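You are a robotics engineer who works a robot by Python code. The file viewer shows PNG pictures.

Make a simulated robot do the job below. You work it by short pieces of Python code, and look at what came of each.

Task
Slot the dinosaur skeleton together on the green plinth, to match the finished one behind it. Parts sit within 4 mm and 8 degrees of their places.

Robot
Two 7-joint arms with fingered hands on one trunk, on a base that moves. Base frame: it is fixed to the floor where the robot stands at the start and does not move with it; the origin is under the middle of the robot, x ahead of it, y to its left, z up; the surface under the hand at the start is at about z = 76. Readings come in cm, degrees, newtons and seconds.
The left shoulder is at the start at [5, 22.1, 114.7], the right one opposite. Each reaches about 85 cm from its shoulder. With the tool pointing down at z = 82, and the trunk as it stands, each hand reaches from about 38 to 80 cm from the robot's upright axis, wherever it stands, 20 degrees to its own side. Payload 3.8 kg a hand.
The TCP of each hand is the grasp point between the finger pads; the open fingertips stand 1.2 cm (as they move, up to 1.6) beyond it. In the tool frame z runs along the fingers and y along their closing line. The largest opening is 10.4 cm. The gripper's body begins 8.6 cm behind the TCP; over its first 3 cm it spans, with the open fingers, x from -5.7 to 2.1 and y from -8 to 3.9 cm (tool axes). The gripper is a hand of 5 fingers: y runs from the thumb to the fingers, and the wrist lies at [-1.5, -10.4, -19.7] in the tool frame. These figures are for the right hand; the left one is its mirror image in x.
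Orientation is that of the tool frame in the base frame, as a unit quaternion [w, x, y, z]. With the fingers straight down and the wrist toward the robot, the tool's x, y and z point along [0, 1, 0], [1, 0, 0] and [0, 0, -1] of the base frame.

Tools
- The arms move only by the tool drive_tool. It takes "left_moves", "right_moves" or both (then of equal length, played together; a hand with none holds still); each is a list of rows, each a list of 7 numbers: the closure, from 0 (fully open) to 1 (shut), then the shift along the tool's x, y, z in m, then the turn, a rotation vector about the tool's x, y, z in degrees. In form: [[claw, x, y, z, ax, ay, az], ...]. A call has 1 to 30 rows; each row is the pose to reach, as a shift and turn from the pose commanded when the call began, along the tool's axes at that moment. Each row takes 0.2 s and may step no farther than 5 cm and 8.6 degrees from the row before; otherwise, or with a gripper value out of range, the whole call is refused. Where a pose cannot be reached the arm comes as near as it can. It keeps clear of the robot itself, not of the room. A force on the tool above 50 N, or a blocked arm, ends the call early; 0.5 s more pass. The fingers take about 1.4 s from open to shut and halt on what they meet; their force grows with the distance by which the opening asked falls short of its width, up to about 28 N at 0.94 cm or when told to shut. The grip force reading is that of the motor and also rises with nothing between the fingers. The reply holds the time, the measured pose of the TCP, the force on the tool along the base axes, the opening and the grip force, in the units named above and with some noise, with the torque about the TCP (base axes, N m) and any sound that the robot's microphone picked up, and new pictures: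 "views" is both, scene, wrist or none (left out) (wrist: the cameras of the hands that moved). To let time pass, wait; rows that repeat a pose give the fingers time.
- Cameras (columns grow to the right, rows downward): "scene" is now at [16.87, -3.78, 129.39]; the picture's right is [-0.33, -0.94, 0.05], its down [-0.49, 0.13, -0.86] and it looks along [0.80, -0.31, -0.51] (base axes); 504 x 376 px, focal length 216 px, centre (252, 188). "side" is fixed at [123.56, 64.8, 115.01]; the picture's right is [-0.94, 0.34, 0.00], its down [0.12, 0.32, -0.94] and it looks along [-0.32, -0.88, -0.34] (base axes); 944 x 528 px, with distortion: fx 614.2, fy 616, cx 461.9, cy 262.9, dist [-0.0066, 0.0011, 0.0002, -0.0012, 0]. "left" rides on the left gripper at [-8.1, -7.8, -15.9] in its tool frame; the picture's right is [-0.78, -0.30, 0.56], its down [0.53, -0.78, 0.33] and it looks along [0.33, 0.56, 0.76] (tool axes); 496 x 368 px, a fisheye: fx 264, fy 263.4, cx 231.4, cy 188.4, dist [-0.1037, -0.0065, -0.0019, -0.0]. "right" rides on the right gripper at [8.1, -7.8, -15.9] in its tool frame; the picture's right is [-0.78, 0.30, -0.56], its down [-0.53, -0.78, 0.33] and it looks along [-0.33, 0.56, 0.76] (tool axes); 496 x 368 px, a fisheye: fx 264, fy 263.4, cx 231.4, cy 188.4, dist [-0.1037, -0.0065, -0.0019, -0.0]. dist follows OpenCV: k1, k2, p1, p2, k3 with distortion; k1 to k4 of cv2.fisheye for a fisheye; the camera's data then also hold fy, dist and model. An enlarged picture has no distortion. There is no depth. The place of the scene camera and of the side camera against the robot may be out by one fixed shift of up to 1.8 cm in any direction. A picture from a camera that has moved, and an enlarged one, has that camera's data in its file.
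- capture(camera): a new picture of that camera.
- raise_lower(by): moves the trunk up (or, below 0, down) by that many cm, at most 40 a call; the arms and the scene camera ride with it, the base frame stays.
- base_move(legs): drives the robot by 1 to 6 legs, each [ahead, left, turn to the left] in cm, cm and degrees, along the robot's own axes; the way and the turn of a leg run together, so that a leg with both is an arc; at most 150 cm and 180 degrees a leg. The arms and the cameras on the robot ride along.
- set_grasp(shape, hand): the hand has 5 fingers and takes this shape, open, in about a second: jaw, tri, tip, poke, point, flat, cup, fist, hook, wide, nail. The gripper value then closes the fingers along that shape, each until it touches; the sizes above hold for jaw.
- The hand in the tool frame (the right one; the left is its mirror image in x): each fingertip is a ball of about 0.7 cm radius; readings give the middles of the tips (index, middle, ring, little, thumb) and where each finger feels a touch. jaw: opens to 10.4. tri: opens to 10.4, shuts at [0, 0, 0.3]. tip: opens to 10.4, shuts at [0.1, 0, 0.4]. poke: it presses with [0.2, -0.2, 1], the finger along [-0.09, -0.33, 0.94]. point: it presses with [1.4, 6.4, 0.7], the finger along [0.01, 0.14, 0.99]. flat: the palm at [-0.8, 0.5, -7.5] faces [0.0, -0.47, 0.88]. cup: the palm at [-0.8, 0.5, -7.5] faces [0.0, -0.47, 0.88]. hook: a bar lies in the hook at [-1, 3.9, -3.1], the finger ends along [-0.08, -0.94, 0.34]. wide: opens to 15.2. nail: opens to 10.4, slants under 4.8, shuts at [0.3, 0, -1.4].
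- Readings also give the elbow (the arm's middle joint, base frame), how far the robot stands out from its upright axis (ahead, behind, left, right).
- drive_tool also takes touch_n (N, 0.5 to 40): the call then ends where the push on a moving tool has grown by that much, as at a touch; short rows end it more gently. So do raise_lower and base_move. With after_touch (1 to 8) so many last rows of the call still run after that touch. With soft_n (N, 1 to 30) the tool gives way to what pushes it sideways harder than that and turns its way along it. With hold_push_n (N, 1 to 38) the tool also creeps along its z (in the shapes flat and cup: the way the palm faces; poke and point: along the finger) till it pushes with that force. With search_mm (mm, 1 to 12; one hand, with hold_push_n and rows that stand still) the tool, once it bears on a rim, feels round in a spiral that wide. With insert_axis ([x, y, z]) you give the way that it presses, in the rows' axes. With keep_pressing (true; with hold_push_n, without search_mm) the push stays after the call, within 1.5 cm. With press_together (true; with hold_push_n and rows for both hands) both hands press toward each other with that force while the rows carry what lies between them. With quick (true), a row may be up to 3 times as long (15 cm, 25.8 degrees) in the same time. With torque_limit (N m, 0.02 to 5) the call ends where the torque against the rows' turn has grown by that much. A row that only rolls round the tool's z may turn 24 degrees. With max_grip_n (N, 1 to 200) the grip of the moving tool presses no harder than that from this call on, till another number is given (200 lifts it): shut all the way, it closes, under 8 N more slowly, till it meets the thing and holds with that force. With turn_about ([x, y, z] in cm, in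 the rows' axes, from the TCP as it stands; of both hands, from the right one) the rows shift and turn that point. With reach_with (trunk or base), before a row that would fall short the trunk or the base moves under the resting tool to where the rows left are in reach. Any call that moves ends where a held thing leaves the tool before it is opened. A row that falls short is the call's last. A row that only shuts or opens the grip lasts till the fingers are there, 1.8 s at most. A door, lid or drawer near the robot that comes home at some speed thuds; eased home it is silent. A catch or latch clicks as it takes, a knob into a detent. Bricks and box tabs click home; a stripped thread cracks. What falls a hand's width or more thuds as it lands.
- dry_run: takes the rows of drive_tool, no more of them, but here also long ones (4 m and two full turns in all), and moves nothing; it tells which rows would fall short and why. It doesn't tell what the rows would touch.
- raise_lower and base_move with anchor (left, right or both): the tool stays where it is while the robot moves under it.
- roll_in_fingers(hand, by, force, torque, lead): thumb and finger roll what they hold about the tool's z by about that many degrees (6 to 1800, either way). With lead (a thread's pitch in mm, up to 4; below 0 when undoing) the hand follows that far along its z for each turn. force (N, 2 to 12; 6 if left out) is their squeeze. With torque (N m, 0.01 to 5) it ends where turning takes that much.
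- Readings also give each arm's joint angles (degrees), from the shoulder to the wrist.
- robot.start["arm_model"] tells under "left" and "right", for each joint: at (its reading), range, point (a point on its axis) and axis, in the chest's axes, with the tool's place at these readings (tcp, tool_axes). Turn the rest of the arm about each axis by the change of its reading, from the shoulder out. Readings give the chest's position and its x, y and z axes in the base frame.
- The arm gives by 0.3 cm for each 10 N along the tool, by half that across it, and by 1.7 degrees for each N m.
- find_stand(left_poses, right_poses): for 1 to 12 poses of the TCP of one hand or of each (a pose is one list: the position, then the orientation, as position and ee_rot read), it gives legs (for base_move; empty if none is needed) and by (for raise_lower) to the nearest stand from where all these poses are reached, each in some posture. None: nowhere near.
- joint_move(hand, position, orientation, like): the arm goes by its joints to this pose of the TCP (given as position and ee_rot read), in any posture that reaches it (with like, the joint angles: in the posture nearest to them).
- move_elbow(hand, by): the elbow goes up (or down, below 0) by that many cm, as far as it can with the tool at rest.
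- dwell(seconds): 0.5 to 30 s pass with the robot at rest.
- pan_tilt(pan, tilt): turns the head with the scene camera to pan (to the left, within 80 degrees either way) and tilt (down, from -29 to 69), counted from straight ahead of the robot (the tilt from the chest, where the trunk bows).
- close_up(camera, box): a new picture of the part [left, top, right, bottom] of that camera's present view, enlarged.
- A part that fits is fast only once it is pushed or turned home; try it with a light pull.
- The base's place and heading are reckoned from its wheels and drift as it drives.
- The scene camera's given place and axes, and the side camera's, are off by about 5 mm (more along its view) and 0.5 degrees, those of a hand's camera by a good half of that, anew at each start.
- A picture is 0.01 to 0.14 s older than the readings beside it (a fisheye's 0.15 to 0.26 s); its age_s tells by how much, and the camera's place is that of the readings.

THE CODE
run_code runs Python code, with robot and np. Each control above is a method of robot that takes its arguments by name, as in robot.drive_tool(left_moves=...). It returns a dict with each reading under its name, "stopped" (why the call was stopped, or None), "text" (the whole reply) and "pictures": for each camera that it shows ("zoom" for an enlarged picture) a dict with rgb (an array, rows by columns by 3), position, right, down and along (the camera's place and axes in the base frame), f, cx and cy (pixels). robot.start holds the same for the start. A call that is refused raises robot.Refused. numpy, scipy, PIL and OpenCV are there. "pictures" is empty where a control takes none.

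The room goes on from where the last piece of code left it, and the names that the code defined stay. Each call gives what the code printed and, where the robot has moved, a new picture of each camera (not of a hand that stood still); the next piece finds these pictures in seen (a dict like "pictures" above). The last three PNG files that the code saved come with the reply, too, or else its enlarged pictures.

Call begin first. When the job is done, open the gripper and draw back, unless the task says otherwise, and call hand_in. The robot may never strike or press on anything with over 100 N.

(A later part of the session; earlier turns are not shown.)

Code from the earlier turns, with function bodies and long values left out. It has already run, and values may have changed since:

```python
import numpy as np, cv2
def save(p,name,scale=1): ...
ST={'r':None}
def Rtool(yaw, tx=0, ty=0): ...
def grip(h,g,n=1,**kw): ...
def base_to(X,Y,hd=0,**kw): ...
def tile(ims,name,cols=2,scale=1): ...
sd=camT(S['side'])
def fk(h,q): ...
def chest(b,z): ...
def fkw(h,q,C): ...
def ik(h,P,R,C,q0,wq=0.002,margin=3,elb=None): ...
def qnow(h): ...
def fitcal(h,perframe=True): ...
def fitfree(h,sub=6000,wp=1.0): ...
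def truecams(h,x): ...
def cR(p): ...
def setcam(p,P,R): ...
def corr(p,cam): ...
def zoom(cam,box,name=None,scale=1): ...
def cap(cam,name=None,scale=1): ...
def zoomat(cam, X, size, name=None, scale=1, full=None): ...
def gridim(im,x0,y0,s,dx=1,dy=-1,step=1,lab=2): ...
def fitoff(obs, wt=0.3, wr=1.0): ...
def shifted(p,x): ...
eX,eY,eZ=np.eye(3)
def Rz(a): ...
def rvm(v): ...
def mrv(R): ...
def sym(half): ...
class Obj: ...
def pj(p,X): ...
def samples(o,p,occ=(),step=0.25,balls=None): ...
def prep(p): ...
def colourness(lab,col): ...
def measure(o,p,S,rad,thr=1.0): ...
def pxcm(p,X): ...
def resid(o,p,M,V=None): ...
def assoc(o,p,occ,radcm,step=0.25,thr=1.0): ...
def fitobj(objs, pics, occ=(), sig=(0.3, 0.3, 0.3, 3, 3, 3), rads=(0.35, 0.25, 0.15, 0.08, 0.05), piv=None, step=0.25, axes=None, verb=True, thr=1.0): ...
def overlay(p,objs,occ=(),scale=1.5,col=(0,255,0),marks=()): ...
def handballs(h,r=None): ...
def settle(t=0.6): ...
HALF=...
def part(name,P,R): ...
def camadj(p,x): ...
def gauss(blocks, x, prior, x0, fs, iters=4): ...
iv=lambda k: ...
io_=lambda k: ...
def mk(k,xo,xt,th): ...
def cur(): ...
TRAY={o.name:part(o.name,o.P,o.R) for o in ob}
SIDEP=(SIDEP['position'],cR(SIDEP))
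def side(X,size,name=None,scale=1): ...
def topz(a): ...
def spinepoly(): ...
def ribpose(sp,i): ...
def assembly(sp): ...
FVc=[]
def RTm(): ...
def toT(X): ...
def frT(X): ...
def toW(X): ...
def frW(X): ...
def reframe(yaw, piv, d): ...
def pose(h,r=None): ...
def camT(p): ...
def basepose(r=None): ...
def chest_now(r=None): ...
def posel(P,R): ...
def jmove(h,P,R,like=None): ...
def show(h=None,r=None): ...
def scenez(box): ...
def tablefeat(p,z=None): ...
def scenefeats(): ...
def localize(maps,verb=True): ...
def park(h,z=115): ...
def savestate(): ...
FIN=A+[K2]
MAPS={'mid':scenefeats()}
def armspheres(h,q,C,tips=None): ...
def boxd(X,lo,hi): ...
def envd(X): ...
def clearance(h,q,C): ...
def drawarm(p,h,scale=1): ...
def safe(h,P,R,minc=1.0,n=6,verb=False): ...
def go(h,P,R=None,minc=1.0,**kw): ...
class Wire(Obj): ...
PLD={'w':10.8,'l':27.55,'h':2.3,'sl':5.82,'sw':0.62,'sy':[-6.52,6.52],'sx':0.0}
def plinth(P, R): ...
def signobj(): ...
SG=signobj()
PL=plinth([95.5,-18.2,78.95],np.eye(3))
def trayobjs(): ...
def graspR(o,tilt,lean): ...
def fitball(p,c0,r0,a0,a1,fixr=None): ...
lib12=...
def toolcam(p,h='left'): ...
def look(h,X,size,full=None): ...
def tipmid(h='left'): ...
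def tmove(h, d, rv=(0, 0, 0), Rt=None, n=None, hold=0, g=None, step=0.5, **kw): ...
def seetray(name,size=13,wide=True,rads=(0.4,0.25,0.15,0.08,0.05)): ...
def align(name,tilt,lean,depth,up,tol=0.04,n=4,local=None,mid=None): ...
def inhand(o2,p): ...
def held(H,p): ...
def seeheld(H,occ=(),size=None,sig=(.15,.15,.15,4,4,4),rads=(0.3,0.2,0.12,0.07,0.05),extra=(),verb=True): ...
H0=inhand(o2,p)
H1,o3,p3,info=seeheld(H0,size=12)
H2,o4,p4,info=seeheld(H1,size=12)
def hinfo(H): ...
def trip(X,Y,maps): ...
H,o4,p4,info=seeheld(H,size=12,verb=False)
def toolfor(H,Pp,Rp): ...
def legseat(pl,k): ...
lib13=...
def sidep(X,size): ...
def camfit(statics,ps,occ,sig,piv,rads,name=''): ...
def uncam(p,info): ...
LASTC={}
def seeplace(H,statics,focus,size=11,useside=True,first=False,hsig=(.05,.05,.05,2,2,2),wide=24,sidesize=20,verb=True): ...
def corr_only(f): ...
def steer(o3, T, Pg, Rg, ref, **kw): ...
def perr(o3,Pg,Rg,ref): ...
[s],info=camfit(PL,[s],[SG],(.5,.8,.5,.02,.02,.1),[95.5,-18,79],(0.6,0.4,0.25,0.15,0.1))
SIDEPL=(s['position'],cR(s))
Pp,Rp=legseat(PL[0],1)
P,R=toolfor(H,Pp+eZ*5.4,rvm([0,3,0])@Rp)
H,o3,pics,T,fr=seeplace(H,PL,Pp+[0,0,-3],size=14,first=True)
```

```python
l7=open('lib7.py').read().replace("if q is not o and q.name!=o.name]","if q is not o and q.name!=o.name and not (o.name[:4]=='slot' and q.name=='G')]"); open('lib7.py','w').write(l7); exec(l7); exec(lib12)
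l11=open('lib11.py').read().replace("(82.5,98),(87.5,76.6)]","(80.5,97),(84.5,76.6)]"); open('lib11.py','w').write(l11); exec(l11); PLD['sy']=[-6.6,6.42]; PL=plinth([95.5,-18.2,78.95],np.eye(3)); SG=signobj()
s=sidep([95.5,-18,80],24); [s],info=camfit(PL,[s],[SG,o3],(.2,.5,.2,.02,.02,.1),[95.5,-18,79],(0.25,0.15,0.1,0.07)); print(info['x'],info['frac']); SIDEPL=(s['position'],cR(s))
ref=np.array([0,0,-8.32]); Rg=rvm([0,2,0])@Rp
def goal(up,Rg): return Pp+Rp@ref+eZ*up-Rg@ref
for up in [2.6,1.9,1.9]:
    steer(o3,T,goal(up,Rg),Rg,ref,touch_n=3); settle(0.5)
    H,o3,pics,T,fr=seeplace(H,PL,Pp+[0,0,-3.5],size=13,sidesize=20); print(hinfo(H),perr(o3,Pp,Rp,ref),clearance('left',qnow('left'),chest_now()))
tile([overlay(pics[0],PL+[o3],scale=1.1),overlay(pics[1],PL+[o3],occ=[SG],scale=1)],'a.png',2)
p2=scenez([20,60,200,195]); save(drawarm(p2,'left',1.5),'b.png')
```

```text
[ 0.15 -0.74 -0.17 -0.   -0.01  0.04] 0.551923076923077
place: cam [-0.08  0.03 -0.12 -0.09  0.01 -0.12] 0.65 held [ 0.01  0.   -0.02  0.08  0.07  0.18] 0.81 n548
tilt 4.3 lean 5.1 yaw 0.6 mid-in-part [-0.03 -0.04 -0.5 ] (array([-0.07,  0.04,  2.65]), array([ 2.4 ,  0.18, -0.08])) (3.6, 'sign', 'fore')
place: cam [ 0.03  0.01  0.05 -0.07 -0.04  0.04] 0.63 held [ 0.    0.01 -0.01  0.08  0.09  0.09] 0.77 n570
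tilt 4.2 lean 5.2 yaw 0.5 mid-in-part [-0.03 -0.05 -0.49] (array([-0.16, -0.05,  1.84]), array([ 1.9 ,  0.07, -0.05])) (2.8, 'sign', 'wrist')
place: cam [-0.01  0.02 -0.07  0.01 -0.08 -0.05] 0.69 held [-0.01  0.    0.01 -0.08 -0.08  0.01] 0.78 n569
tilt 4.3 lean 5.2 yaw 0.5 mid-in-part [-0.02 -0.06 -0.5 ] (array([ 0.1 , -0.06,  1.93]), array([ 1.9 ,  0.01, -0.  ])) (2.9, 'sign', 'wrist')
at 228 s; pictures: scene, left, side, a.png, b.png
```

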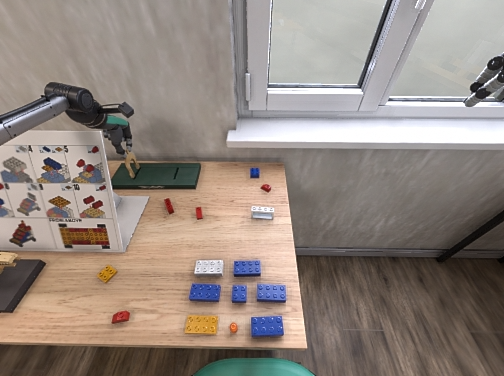

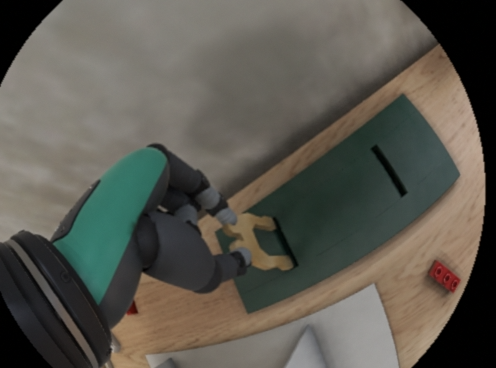

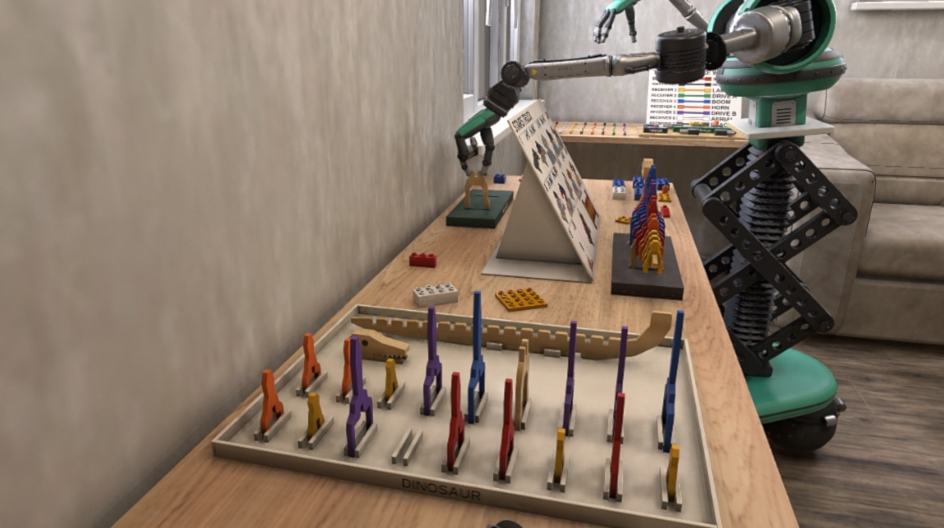

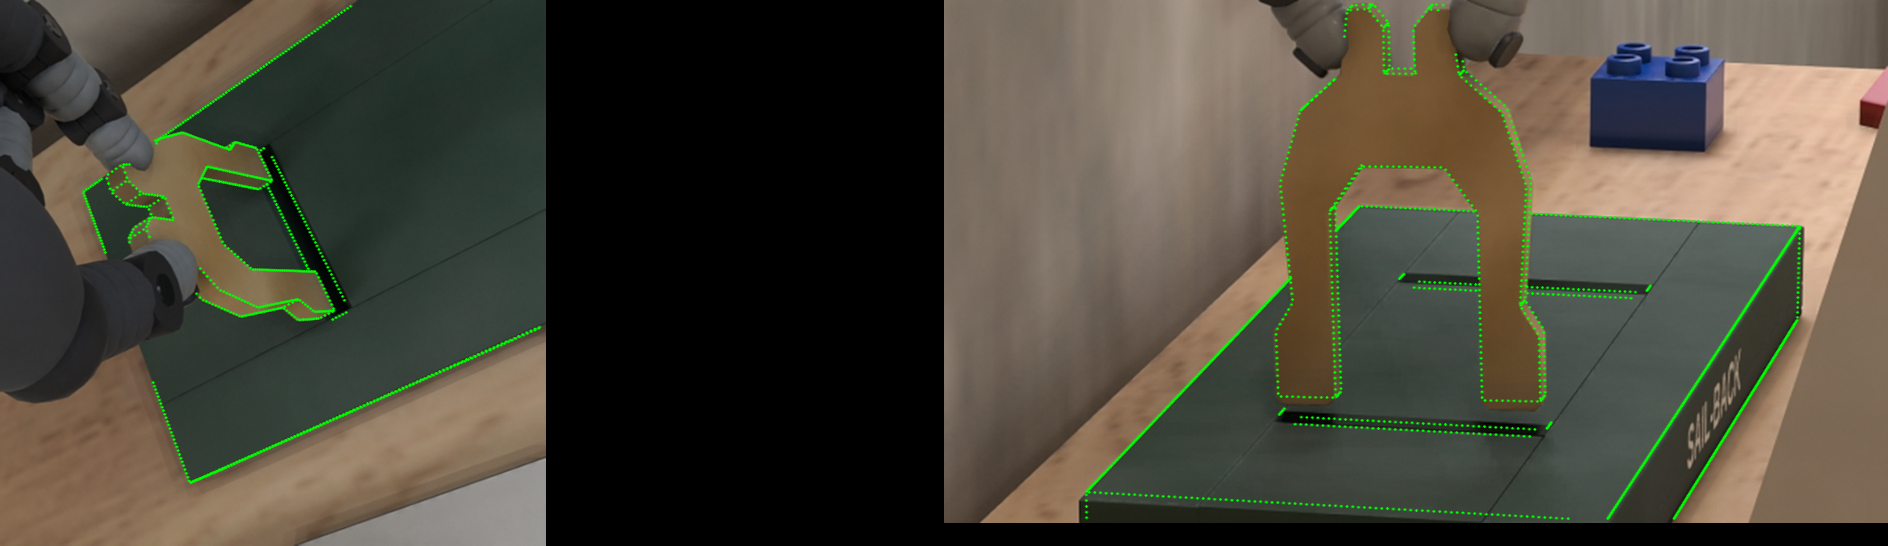

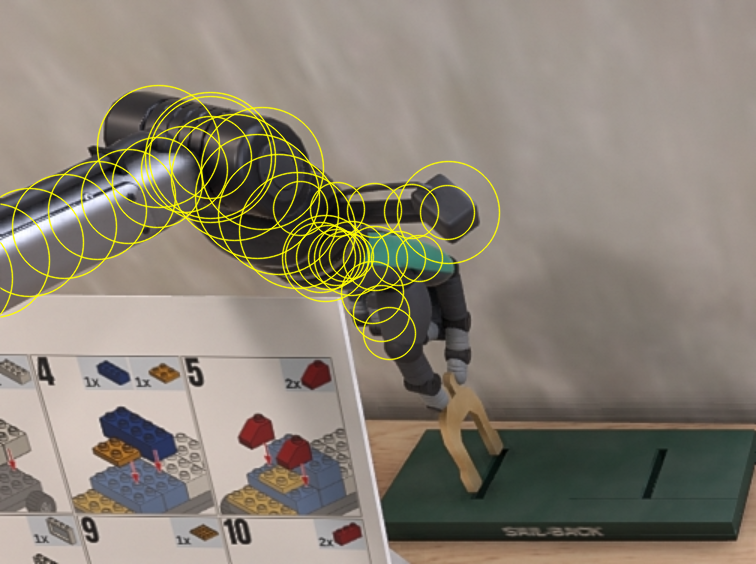

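```python
HALF['L']=HALF['L'][:9]+[[2.85,-8.32],[2.72,-8.45],[1.72,-8.45],[1.59,-8.32]]+HALF['L'][11:]
H.poly=sym(HALF['L']); TRAY['LA'].poly=sym(HALF['L'])
Rg=rvm([0,1,0])@Rp
steer(o3,T,goal(0.8,Rg)+[0,0.03,0],Rg,ref,touch_n=2.5,step=0.2); settle(0.5); show('left'); print(ST['r']['left_mean force'])
H,o3,pics,T,fr=seeplace(H,PL,Pp+[0,0,-3.5],size=13,sidesize=20); print(hinfo(H),perr(o3,Pp,Rp,ref),clearance('left',qnow('left'),chest_now()))
tile([overlay(pics[0],[o3],occ=PL,scale=1.1),pics[1]],'a.png',2)
```

```text
left P [ 95.73 -11.79  85.95] y [ 1.    0.02 -0.09] z [-0.09  0.09 -0.99] F [-0.1 -0.1 -0.2] gap 2.0 gf 10.4 q [ 79  43 -76  51  69 -53  10] elb [ 54. -11. 111.]
base [ 27.79 -51.07   0.07] chest z 117.7 t 230.6 stopped None
[0.09, 0.11, -0.36]
place: cam [-0.06 -0.06  0.04  0.05 -0.12  0.04] 0.57 held [ 0.01 -0.01 -0.01 -0.97  0.27 -0.19] 0.62 n450
tilt 5.2 lean 5.4 yaw 0.7 mid-in-part [-0.03 -0.04 -0.5 ] (array([-0.06, -0.  ,  0.82]), array([0.52, 0.23, 0.29])) (1.7, 'sign', 'wrist')
at 231 s; pictures: scene, left, side, a.png
```

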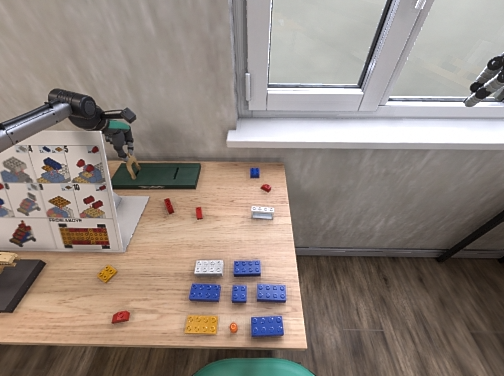

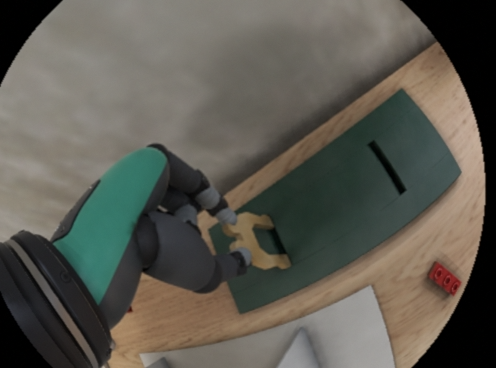

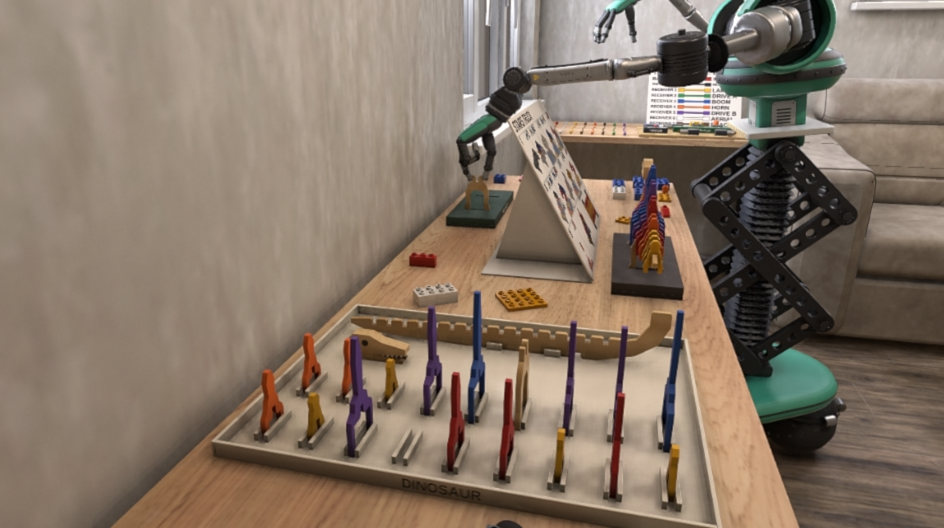

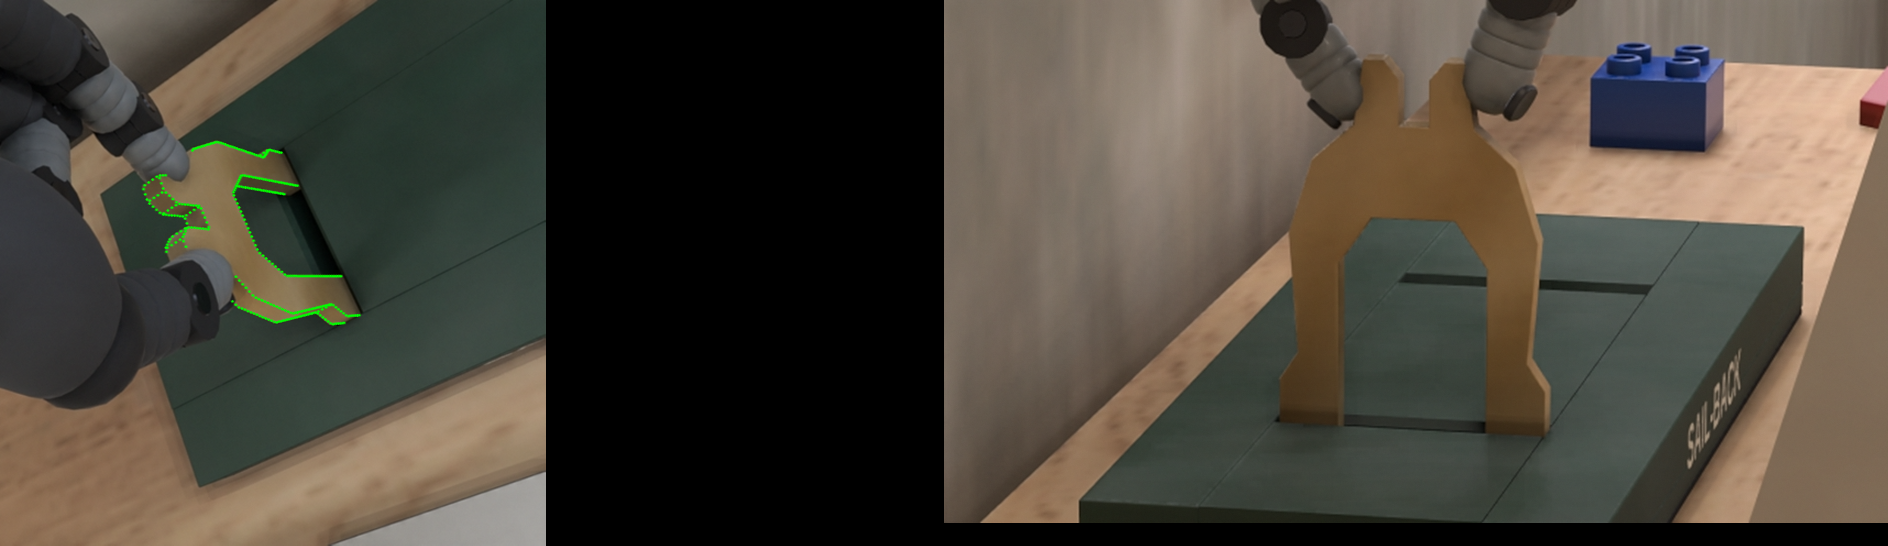

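```python
tmove('left',[0,0,-1.0],Rt=T[1],touch_n=2.5,step=0.15); settle(0.5); show('left'); print(ST['r']['left_mean force'],ST['r']['text'].split('\n')[:2])
H,o3,pics,T,fr=seeplace(H,PL,Pp+[0,0,-3.5],size=13,sidesize=20); print(hinfo(H),perr(o3,Pp,Rp,ref),clearance('left',qnow('left'),chest_now()))
grip('left',0.66,3); tmove('left',[-0.3,0,3.5],step=0.7); settle(0.5); show('left')
def seestatic(obj,statics,focus,size=12,sidesize=20,sig=(.2,.2,.3,3,3,3)):
    f=cap('left'); ps=[look('left',focus,size,f),look('left',np.array([95.5,focus[1]-3,80.5]),24,f)]
    ps=[uncam(p,LASTC['info']) for p in ps]
    ps,info=camfit(statics,ps,[SG,obj],(.2,.2,.2,.1,.1,.15),focus,(0.3,0.2,0.12,0.07,0.05))
    s=sidep(focus,sidesize); s['balls']=ps[0]['balls']
    o,i3=fitobj(obj,[ps[0],s],occ=statics+[SG],sig=sig,piv=focus,axes=obj.R,rads=(0.3,0.15,0.08,0.05),step=0.15)
    return o,[ps[0],s]
L1,pics=seestatic(part('L_1',Pp,Rp),PL,Pp+[0,0,-3.5]); print(perr(L1,Pp,Rp,ref),perr(L1,Pp,Rp,[0,0,0]))
tile([overlay(pics[0],[L1],occ=PL,scale=1.1),pics[1]],'a.png',2)
```

```text
STOP stopped in row 7 (left hand): the force on the tool changed by as much as was asked; the commanded pose now lies on the row's line, as far along as the tool got
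left P [ 95.64 -11.69  85.14] y [ 1.    0.02 -0.09] z [-0.09  0.09 -0.99] F [-0.2 -0.1  1.7] gap 1.91 gf 10.1 q [ 78  42 -76  50  69 -52  10] elb [ 55. -12. 111.]
base [ 27.79 -51.07   0.07] chest z 117.7 t 233.3 stopped None
[-0.4, -0.07, 1.01] ['time_s: 233.3', 'left_position: [71.58, -63.3, 85.14]']
place: cam [ 0.05 -0.02  0.    0.01 -0.09 -0.12] 0.61 held [-0.03 -0.01  0.01  0.4   0.11 -0.03] 0.57 n368
tilt 4.8 lean 5.5 yaw 0.8 mid-in-part [-0.   -0.03 -0.51] (array([-0.07, -0.01,  0.12]), array([1.  , 0.38, 0.26])) (1.1, 'sign', 'fore')
left P [ 95.35 -11.79  88.51] y [ 1.    0.02 -0.09] z [-0.09  0.09 -0.99] F [-0.1 -0.4  0.2] gap 3.54 gf 0.0 q [ 81  45 -75  55  68 -56  11] elb [ 54. -10. 112.]
base [ 27.79 -51.07   0.07] chest z 117.7 t 237.0 stopped None
fit L_1 dx [-0.03 -0.07  0.12  0.23  0.08  0.35] sd [0.   0.   0.01 0.1  0.15 0.15] n 465 frac 0.57 med 0.018
(array([-0.04, -0.05,  0.12]), array([0.23, 0.08, 0.35])) (array([-0.03, -0.08,  0.12]), array([0.23, 0.08, 0.35]))
at 237 s; pictures: scene, left, side, a.png
```

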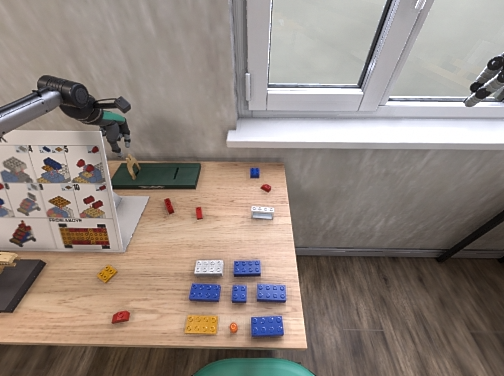

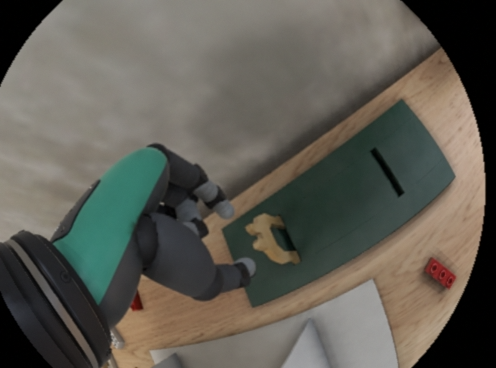

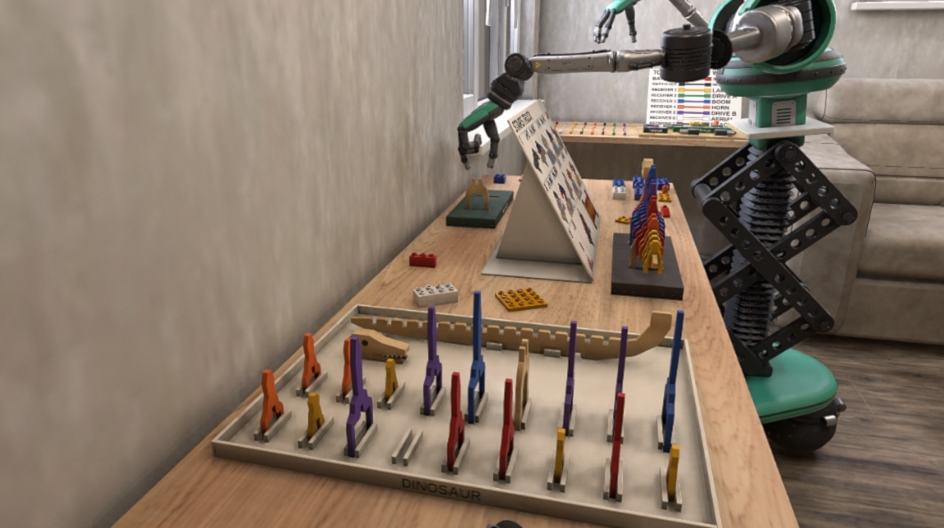

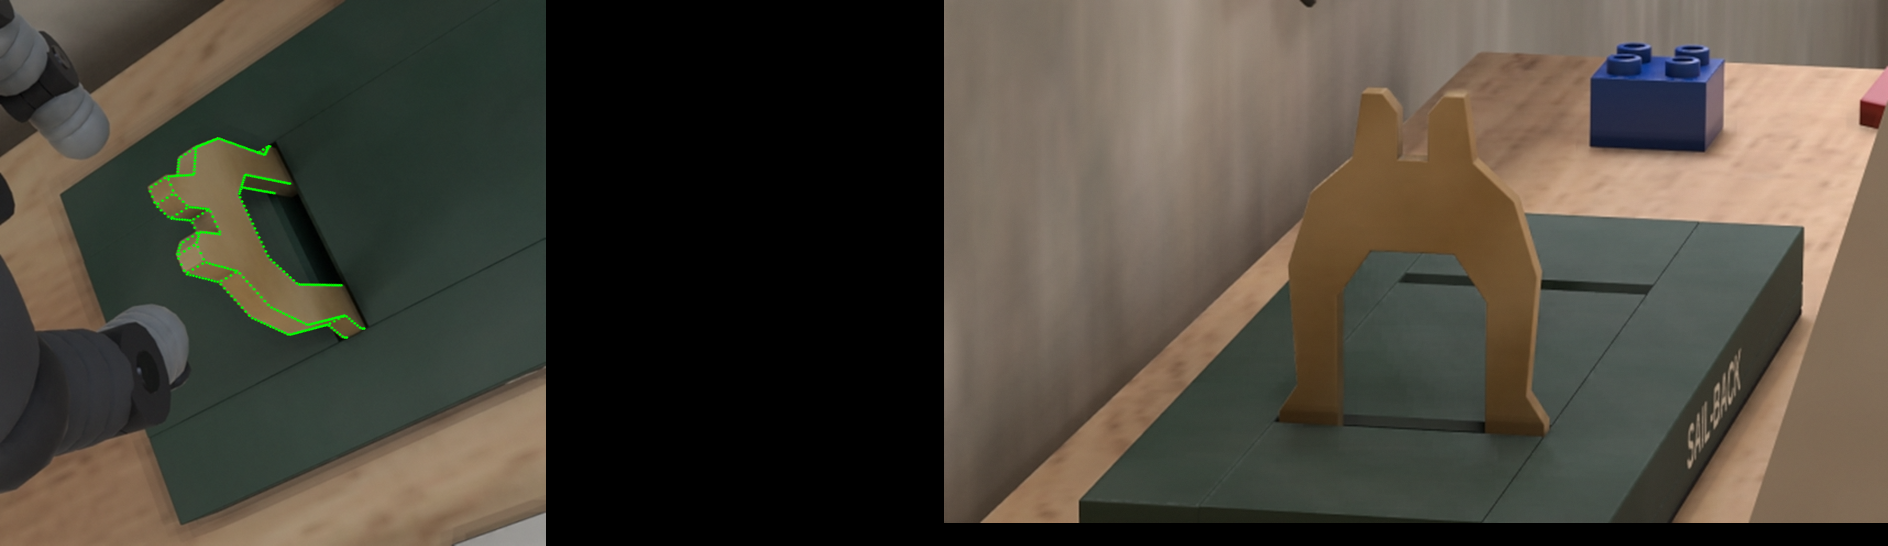

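```python
dp=plinth(FIN[0].w([0,14.9+0.09,-4.81]),FIN[0].R)[0]
g,info=fitobj(dp,[p for v in FVc for p in v],occ=FIN,sig=(.2,.2,.3,.1,.1,.1),rads=(0.3,0.15,0.08,0.05)); print('model plinth top in spine frame',FIN[0].l(g.P))
PLACED={'L_1':L1}
def leave_plinth(z=118):
    P,R=pose('left'); go('left',[P[0]-1,P[1],max(P[2],108)],R); b=basepose()
    go('left',[80,0.5*(P[1]+b[1]+33),z],Rtool(-12,3,3)); park('left',z)
def hover(name,tilt,lean,gap,up=5,local=None):
    o=TRAY[name]; R=graspR(o,tilt,lean); X=o.P if local is None else o.w(local)
    go('left',[min(X[0],74),X[1]+6,110],Rtool(-65,3,lean/2),g=1-gap/10.4); go('left',[X[0]-1,X[1],101],R); go('left',X+[0,0,up],R); settle()
def fine(): save(np.zeros((8,8,3),np.uint8),'z.png')
leave_plinth(); trip(28,55,['tray28'])
hover('LA',4,16,3.75,up=6.5)
o2,p,g=align('LA',4,16,0.72,2.0,tol=0.1,n=3)
o2,p,g=align('LA',4,16,0.72,0.0); show('left')
tile([overlay(p,[o2],scale=1.05),side(TRAY['LA'].P+[0,0,0],22)],'a.png',2)
```

```text
fit G dx [ 0.01  0.02 -0.13 -0.14 -0.41  0.03] sd [0.   0.   0.01 0.03 0.05 0.01] n 851 frac 0.89 med 0.013
model plinth top in spine frame [ 0.01 15.01 -4.94]
loc n 1740 / 2659 yaw -0.97 d [1.73 0.37] at [82. 58.] scale 0.9996 base [27.19 55.35  0.04] 
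see LA group [-0.1  -0.1  -0.3   0.12  0.07 -0.03] 0.68 own [ 0.01 -0.01 -0.   -0.06  0.01  0.06] 0.73 n579
  err [-0.22 -0.1  -5.31] [0.05 0.09 0.03]
see LA group [-0.07  0.02 -0.33  0.06  0.25  0.04] 0.82 own [-0.    0.    0.    0.02  0.01  0.13] 0.81 n299
  err [ 0.06  0.07 -0.08] [ 0.04 -0.03  0.09]
see LA group [-0.07  0.03 -0.35  0.13  0.21  0.07] 0.66 own [ 0.01 -0.01  0.   -0.05  0.02  0.07] 0.69 n552
  err [ 0.07  0.06 -2.1 ] [ 0.04 -0.03  0.05]
see LA group [-0.04 -0.01 -0.43  0.07  0.17 -0.05] 0.76 own [ 0.   -0.   -0.    0.04  0.05  0.1 ] 0.62 n232
  err [-0.06  0.04 -0.01] [0.04 0.04 0.06]
see LA group [-0.   -0.05 -0.33  0.15  0.15  0.06] 0.74 own [-0.   -0.    0.    0.03  0.02  0.11] 0.64 n238
  err [ 0.02 -0.07  0.03] [-0.07  0.05  0.06]
see LA group [-0.07 -0.02 -0.31  0.07  0.11 -0.03] 0.79 own [ 0.   -0.   -0.    0.04  0.    0.13] 0.71 n260
  err [ 0.01  0.04 -0.04] [0.03 0.1  0.08]
left P [74.04 65.36 84.62] y [-0.03 -1.   -0.07] z [ 0.28  0.06 -0.96] F [ 0.2 -0.7  0.3] gap 3.62 gf 0.0 q [ 65  54 -75 110  82 -52 -48] elb [ 49.  99. 108.]
base [27.19 55.32  0.04] chest z 117.7 t 260.8 stopped None
at 261 s; pictures: scene, right, left, side, a.png
```

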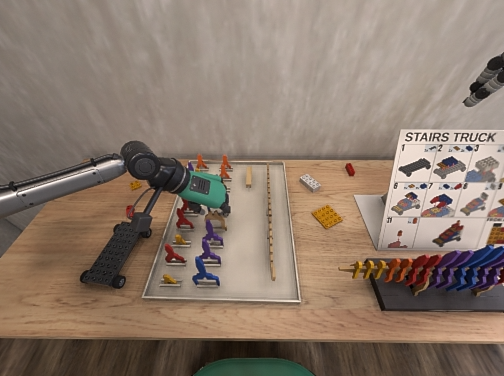

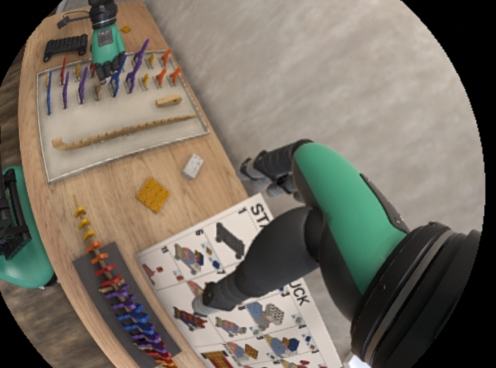

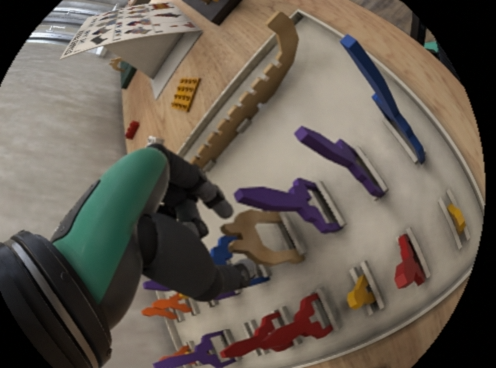

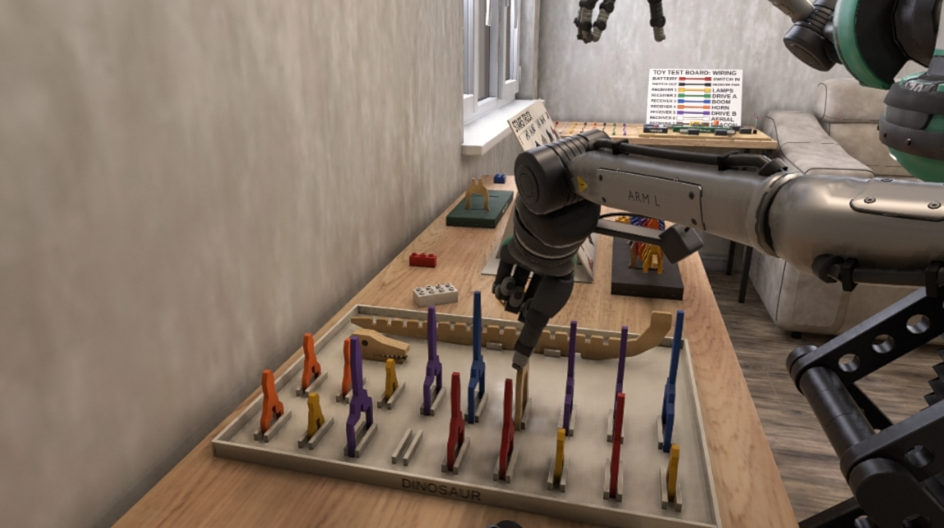

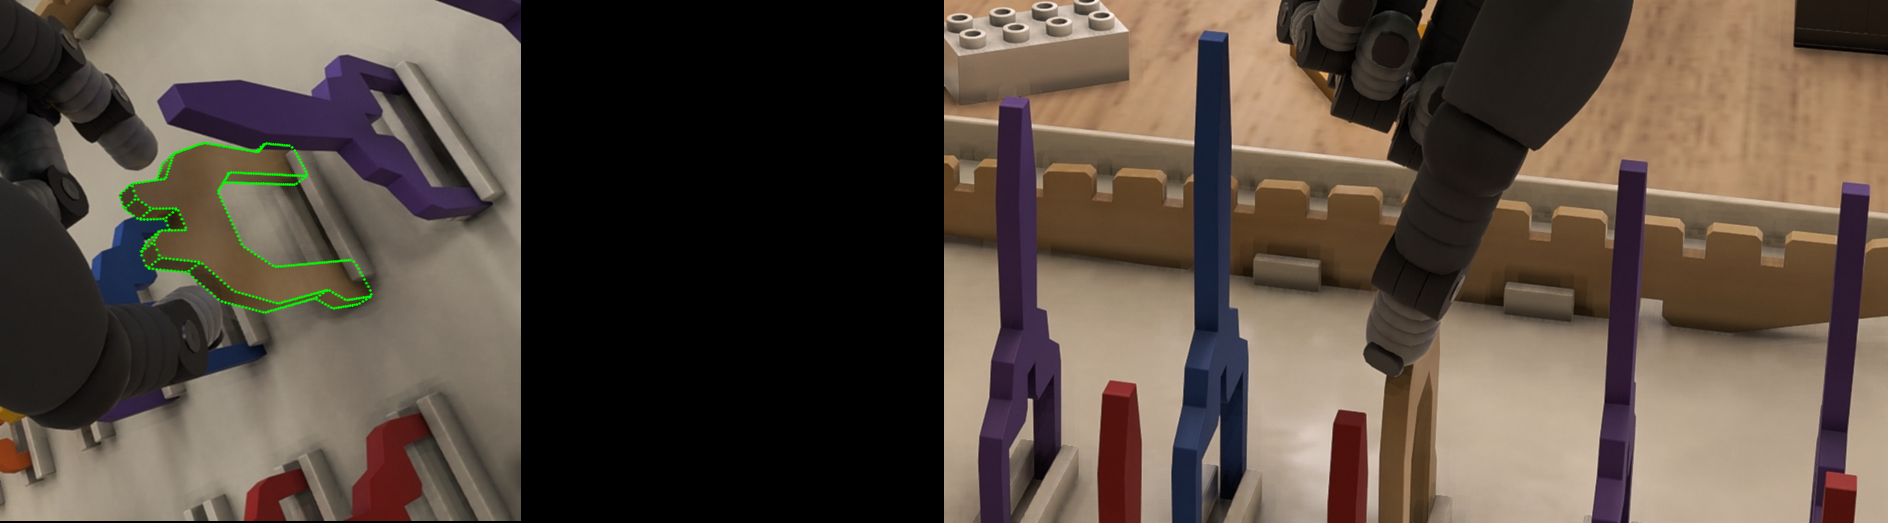

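```python
def legseat(pl,k): return pl.w([0,PLD['sy'][k],4.94+2.1]),pl.R@Rz(90)
def take(name,o2,p,force=10,lift=2.0,size=None):
    H0=inhand(o2,p); r=grip('left',1.0,2,max_grip_n=force); settle(0.5); r=ST['r']
    print('gap',r['left_finger_gap'],'gf',r['left_finger_force'],[l for l in r['text'].split('\n') if 'touch' in l])
    tmove('left',[0,0,lift],step=0.4); settle(0.5)
    H,o3,p3,info=seeheld(H0,size=size,sig=(.08,.1,.08,3,3,2),verb=False); print('held',hinfo(H),'%.2f'%info['frac'])
    if info['frac']<0.45: save(overlay(p3,[o3]),'a.png'); raise RuntimeError('grasp doubtful')
    del TRAY[name]; return H
def carry(by):
    P,R=pose('left'); go('left',[P[0],P[1],P[2]+5],R,step=1.2); go('left',[P[0]-2,P[1],109],R,step=2); go('left',[min(P[0],72),80,116],Rtool(-58,3,5)); park('left',119)
    trip(28,by,['pl27','pl51'])
def approach(H,Pp,Rp,up):
    P,R=toolfor(H,Pp+eZ*up,Rp); b=basepose(); hang=-(H.poly[:,1].min())
    zs=max(112,106+hang)
    go('left',[76,0.5*(P[1]+b[1]+33),max(118,zs)],Rtool(-10,3,4)); go('left',[P[0]-1.5,P[1],zs],R); go('left',P+[0,0,4],R,step=2); go('left',P,R,step=1.2); settle()
def statics(): return PL+list(PLACED.values())
def servo(H,Pp,Rp,ref,up,focus,tol=0.08,n=4,first=True,size=13,state=None,**kw):
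    for it in range(n+1):
        if state is None or it>0: H,o3,pics,T,fr=seeplace(H,statics(),focus,size=size,first=(first and it==0),verb=False,**kw)
        else: H,o3,pics,T,fr=state
        e,a=perr(o3,Pp,Rp,ref); print('  e',e,'ang',a.round(1),'fit %.2f'%fr,clearance('left',qnow('left'),chest_now()))
        if fr<0.35: look2(pics,o3); raise RuntimeError('poor fit')
        if it==n or (np.abs(e[:2]).max()<tol and abs(e[2]-up)<0.2 and np.abs(a).max()<1.0): break
        d=e.copy(); k=0.7 if np.abs(e[:2]).max()<0.2 and abs(e[2]-up)<0.3 else 1.0
        r=steer(o3,T,Pp+eZ*up+Rp@np.r_[e[:2]*(1-k),0],Rp,ref,touch_n=3); settle(0.5)
    return H,o3,pics,T,fr
def look2(pics,o,name='a.png'):
    a=overlay(pics[0],[o],occ=statics(),scale=1.05); b=pics[1]['rgb']; c=(b.shape[1]-620)//2
    im=np.zeros((max(a.shape[0],b.shape[0]),a.shape[1]+620,3),np.uint8); im[:a.shape[0],:a.shape[1]]=a; im[:b.shape[0],a.shape[1]:]=b[:,c:c+620]; save(im,name)
H=take('LA',o2,p,size=12); carry(-48)
Pp,Rp=legseat(PL[0],0); approach(H,Pp,Rp,5)
st=servo(H,Pp,Rp,ref,2.0,Pp+[0,0,-3.5]); H,o3,pics,T,fr=st; print(hinfo(H)); look2(pics,o3)
```

```text
gap 1.77 gf 9.5 ['left_touch: [[-0.01, 1.09, 0.48], -, -, -, [-0.03, -1.41, 0.27]]']
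held tilt 2.7 lean 15.9 yaw -0.0 mid-in-part [ 0.04 -0.25 -0.63] 0.80
loc n 2296 / 3804 yaw 0.01 d [-0.09 -0.73] at [ 82. -44.] scale 0.9995 base [ 28.27 -46.61  -0.47] 
  e [-0.34  0.21  5.72] ang [2.  1.5 3. ] fit 0.42 (6.1, 'wall', 'palm')
  e [0.16 0.03 2.21] ang [-0.4 -1.5 -2.4] fit 0.51 (5.7, 'sign', 'fore')
  e [0.13 0.05 1.94] ang [ 0.1  0.  -0.5] fit 0.53 (5.3, 'sign', 'fore')
  e [0.02 0.02 2.02] ang [ 0.1  0.2 -0.1] fit 0.58 (5.4, 'sign', 'fore')
tilt 1.4 lean 15.8 yaw -0.2 mid-in-part [ 0.04 -0.22 -0.62]
at 291 s; pictures: scene, right, left, side, a.png
```

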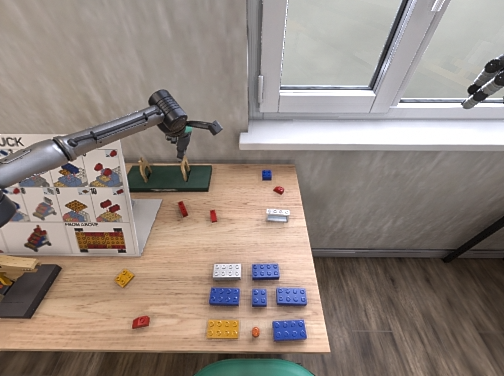

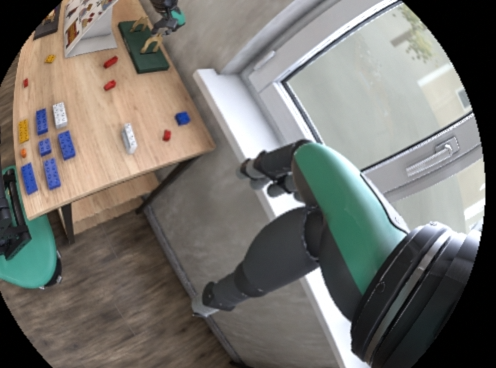

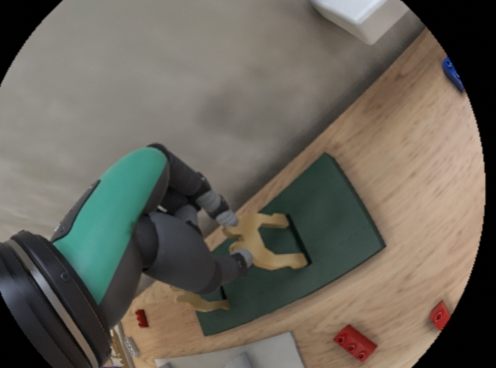

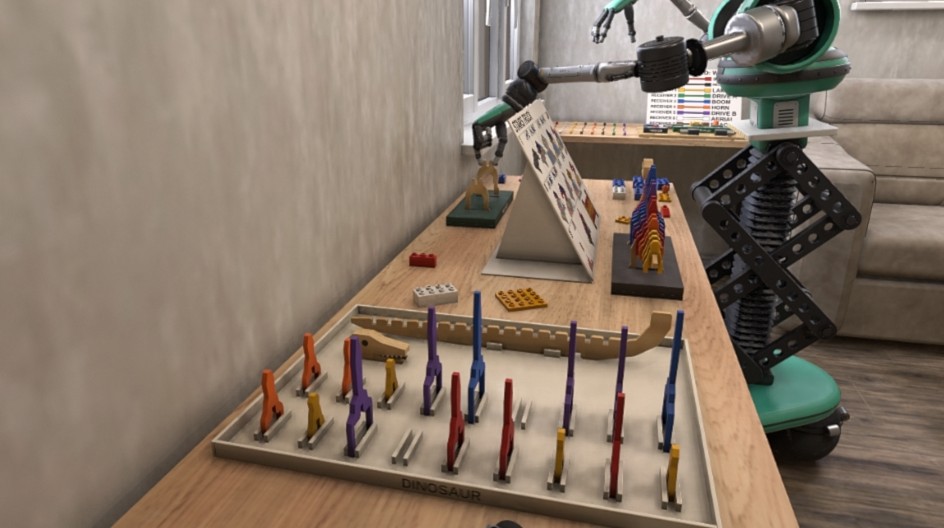

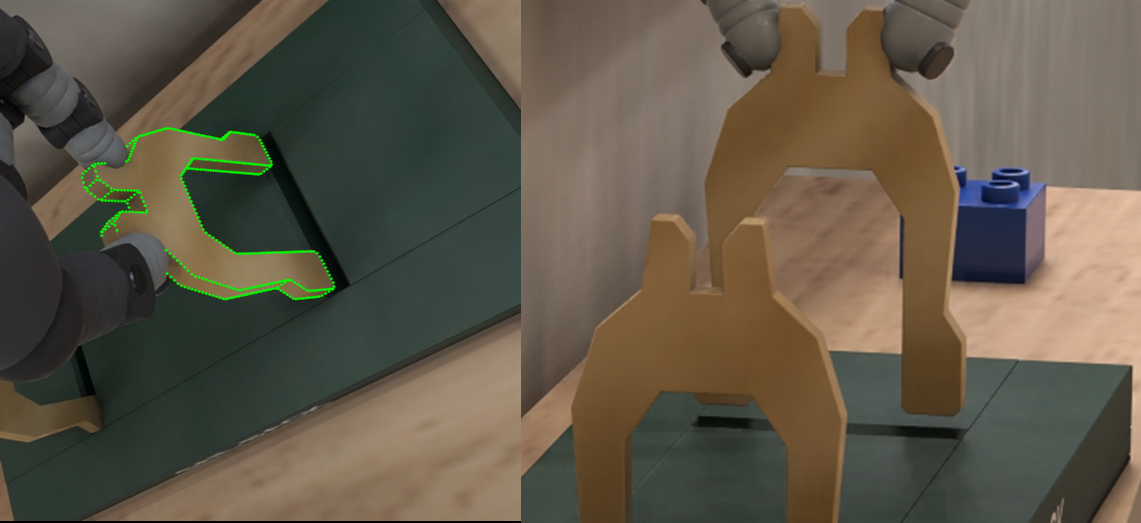

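```python
def insert(st,Pp,Rp,ref,focus,ups,size=13,touch=2.5,**kw):
    H,o3,pics,T,fr=st
    for up in ups:
        e,a=perr(o3,Pp,Rp,ref)
        r=steer(o3,T,Pp+eZ*up+Rp@np.r_[e[:2]*0.3,0],Rp,ref,touch_n=touch,step=0.15); stopped=r['stopped']; settle(0.5); F=toT(ST['r']['left_mean force'])
        H,o3,pics,T,fr=st=seeplace(H,statics(),focus,size=size,verb=False,**kw); e,a=perr(o3,Pp,Rp,ref)
        print('  in',up,'e',e,'ang',a.round(1),'fit %.2f'%fr,'F',F.round(1),hinfo(H),clearance('left',qnow('left'),chest_now()))
        if stopped or e[2]-up>0.35 or np.abs(a).max()>4: break
    return st
st=insert(st,Pp,Rp,ref,Pp+[0,0,-3.5],[0.7,-0.15]); H,o3,pics,T,fr=st
if perr(o3,Pp,Rp,ref)[0][2]<0.3:
    grip('left',0.66,3); tmove('left',[0,-0.3,3.5],step=0.7); settle(0.5)
    L0,pics=seestatic(part('L_0',Pp,Rp),statics(),Pp+[0,0,-3.5]); print(perr(L0,Pp,Rp,ref),perr(L0,Pp,Rp,[0,0,0])); PLACED['L_0']=L0; o3=L0
look2(pics,o3)
```

```text
in 0.7 e [-0.08 -0.02  0.62] ang [-0.2  1.2  0.1] fit 0.58 F [ 0.1  0.1 -0.1] tilt 1.2 lean 16.9 yaw 0.1 mid-in-part [ 0.02 -0.21 -0.58] (5.0, 'sign', 'fore')
STOP stopped in row 6 (left hand): the force on the tool changed by as much as was asked; the commanded pose now lies on the row's line, as far along as the tool got
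  in -0.15 e [-0.09 -0.01  0.09] ang [ 0.4  0.2 -0. ] fit 0.61 F [-0.2 -0.1  1.7] tilt 0.6 lean 17.0 yaw 0.2 mid-in-part [ 0.02 -0.18 -0.59] (5.2, 'sign', 'fore')
fit L_0 dx [-0.02 -0.04  0.07  0.16  0.58  0.08] sd [0.01 0.   0.01 0.06 0.14 0.16] n 478 frac 0.75 med 0.013
(array([-0.07, -0.02,  0.07]), array([0.16, 0.58, 0.08])) (array([ 0.01, -0.05,  0.07]), array([0.16, 0.58, 0.08]))
at 300 s; pictures: scene, left, side, a.png
```

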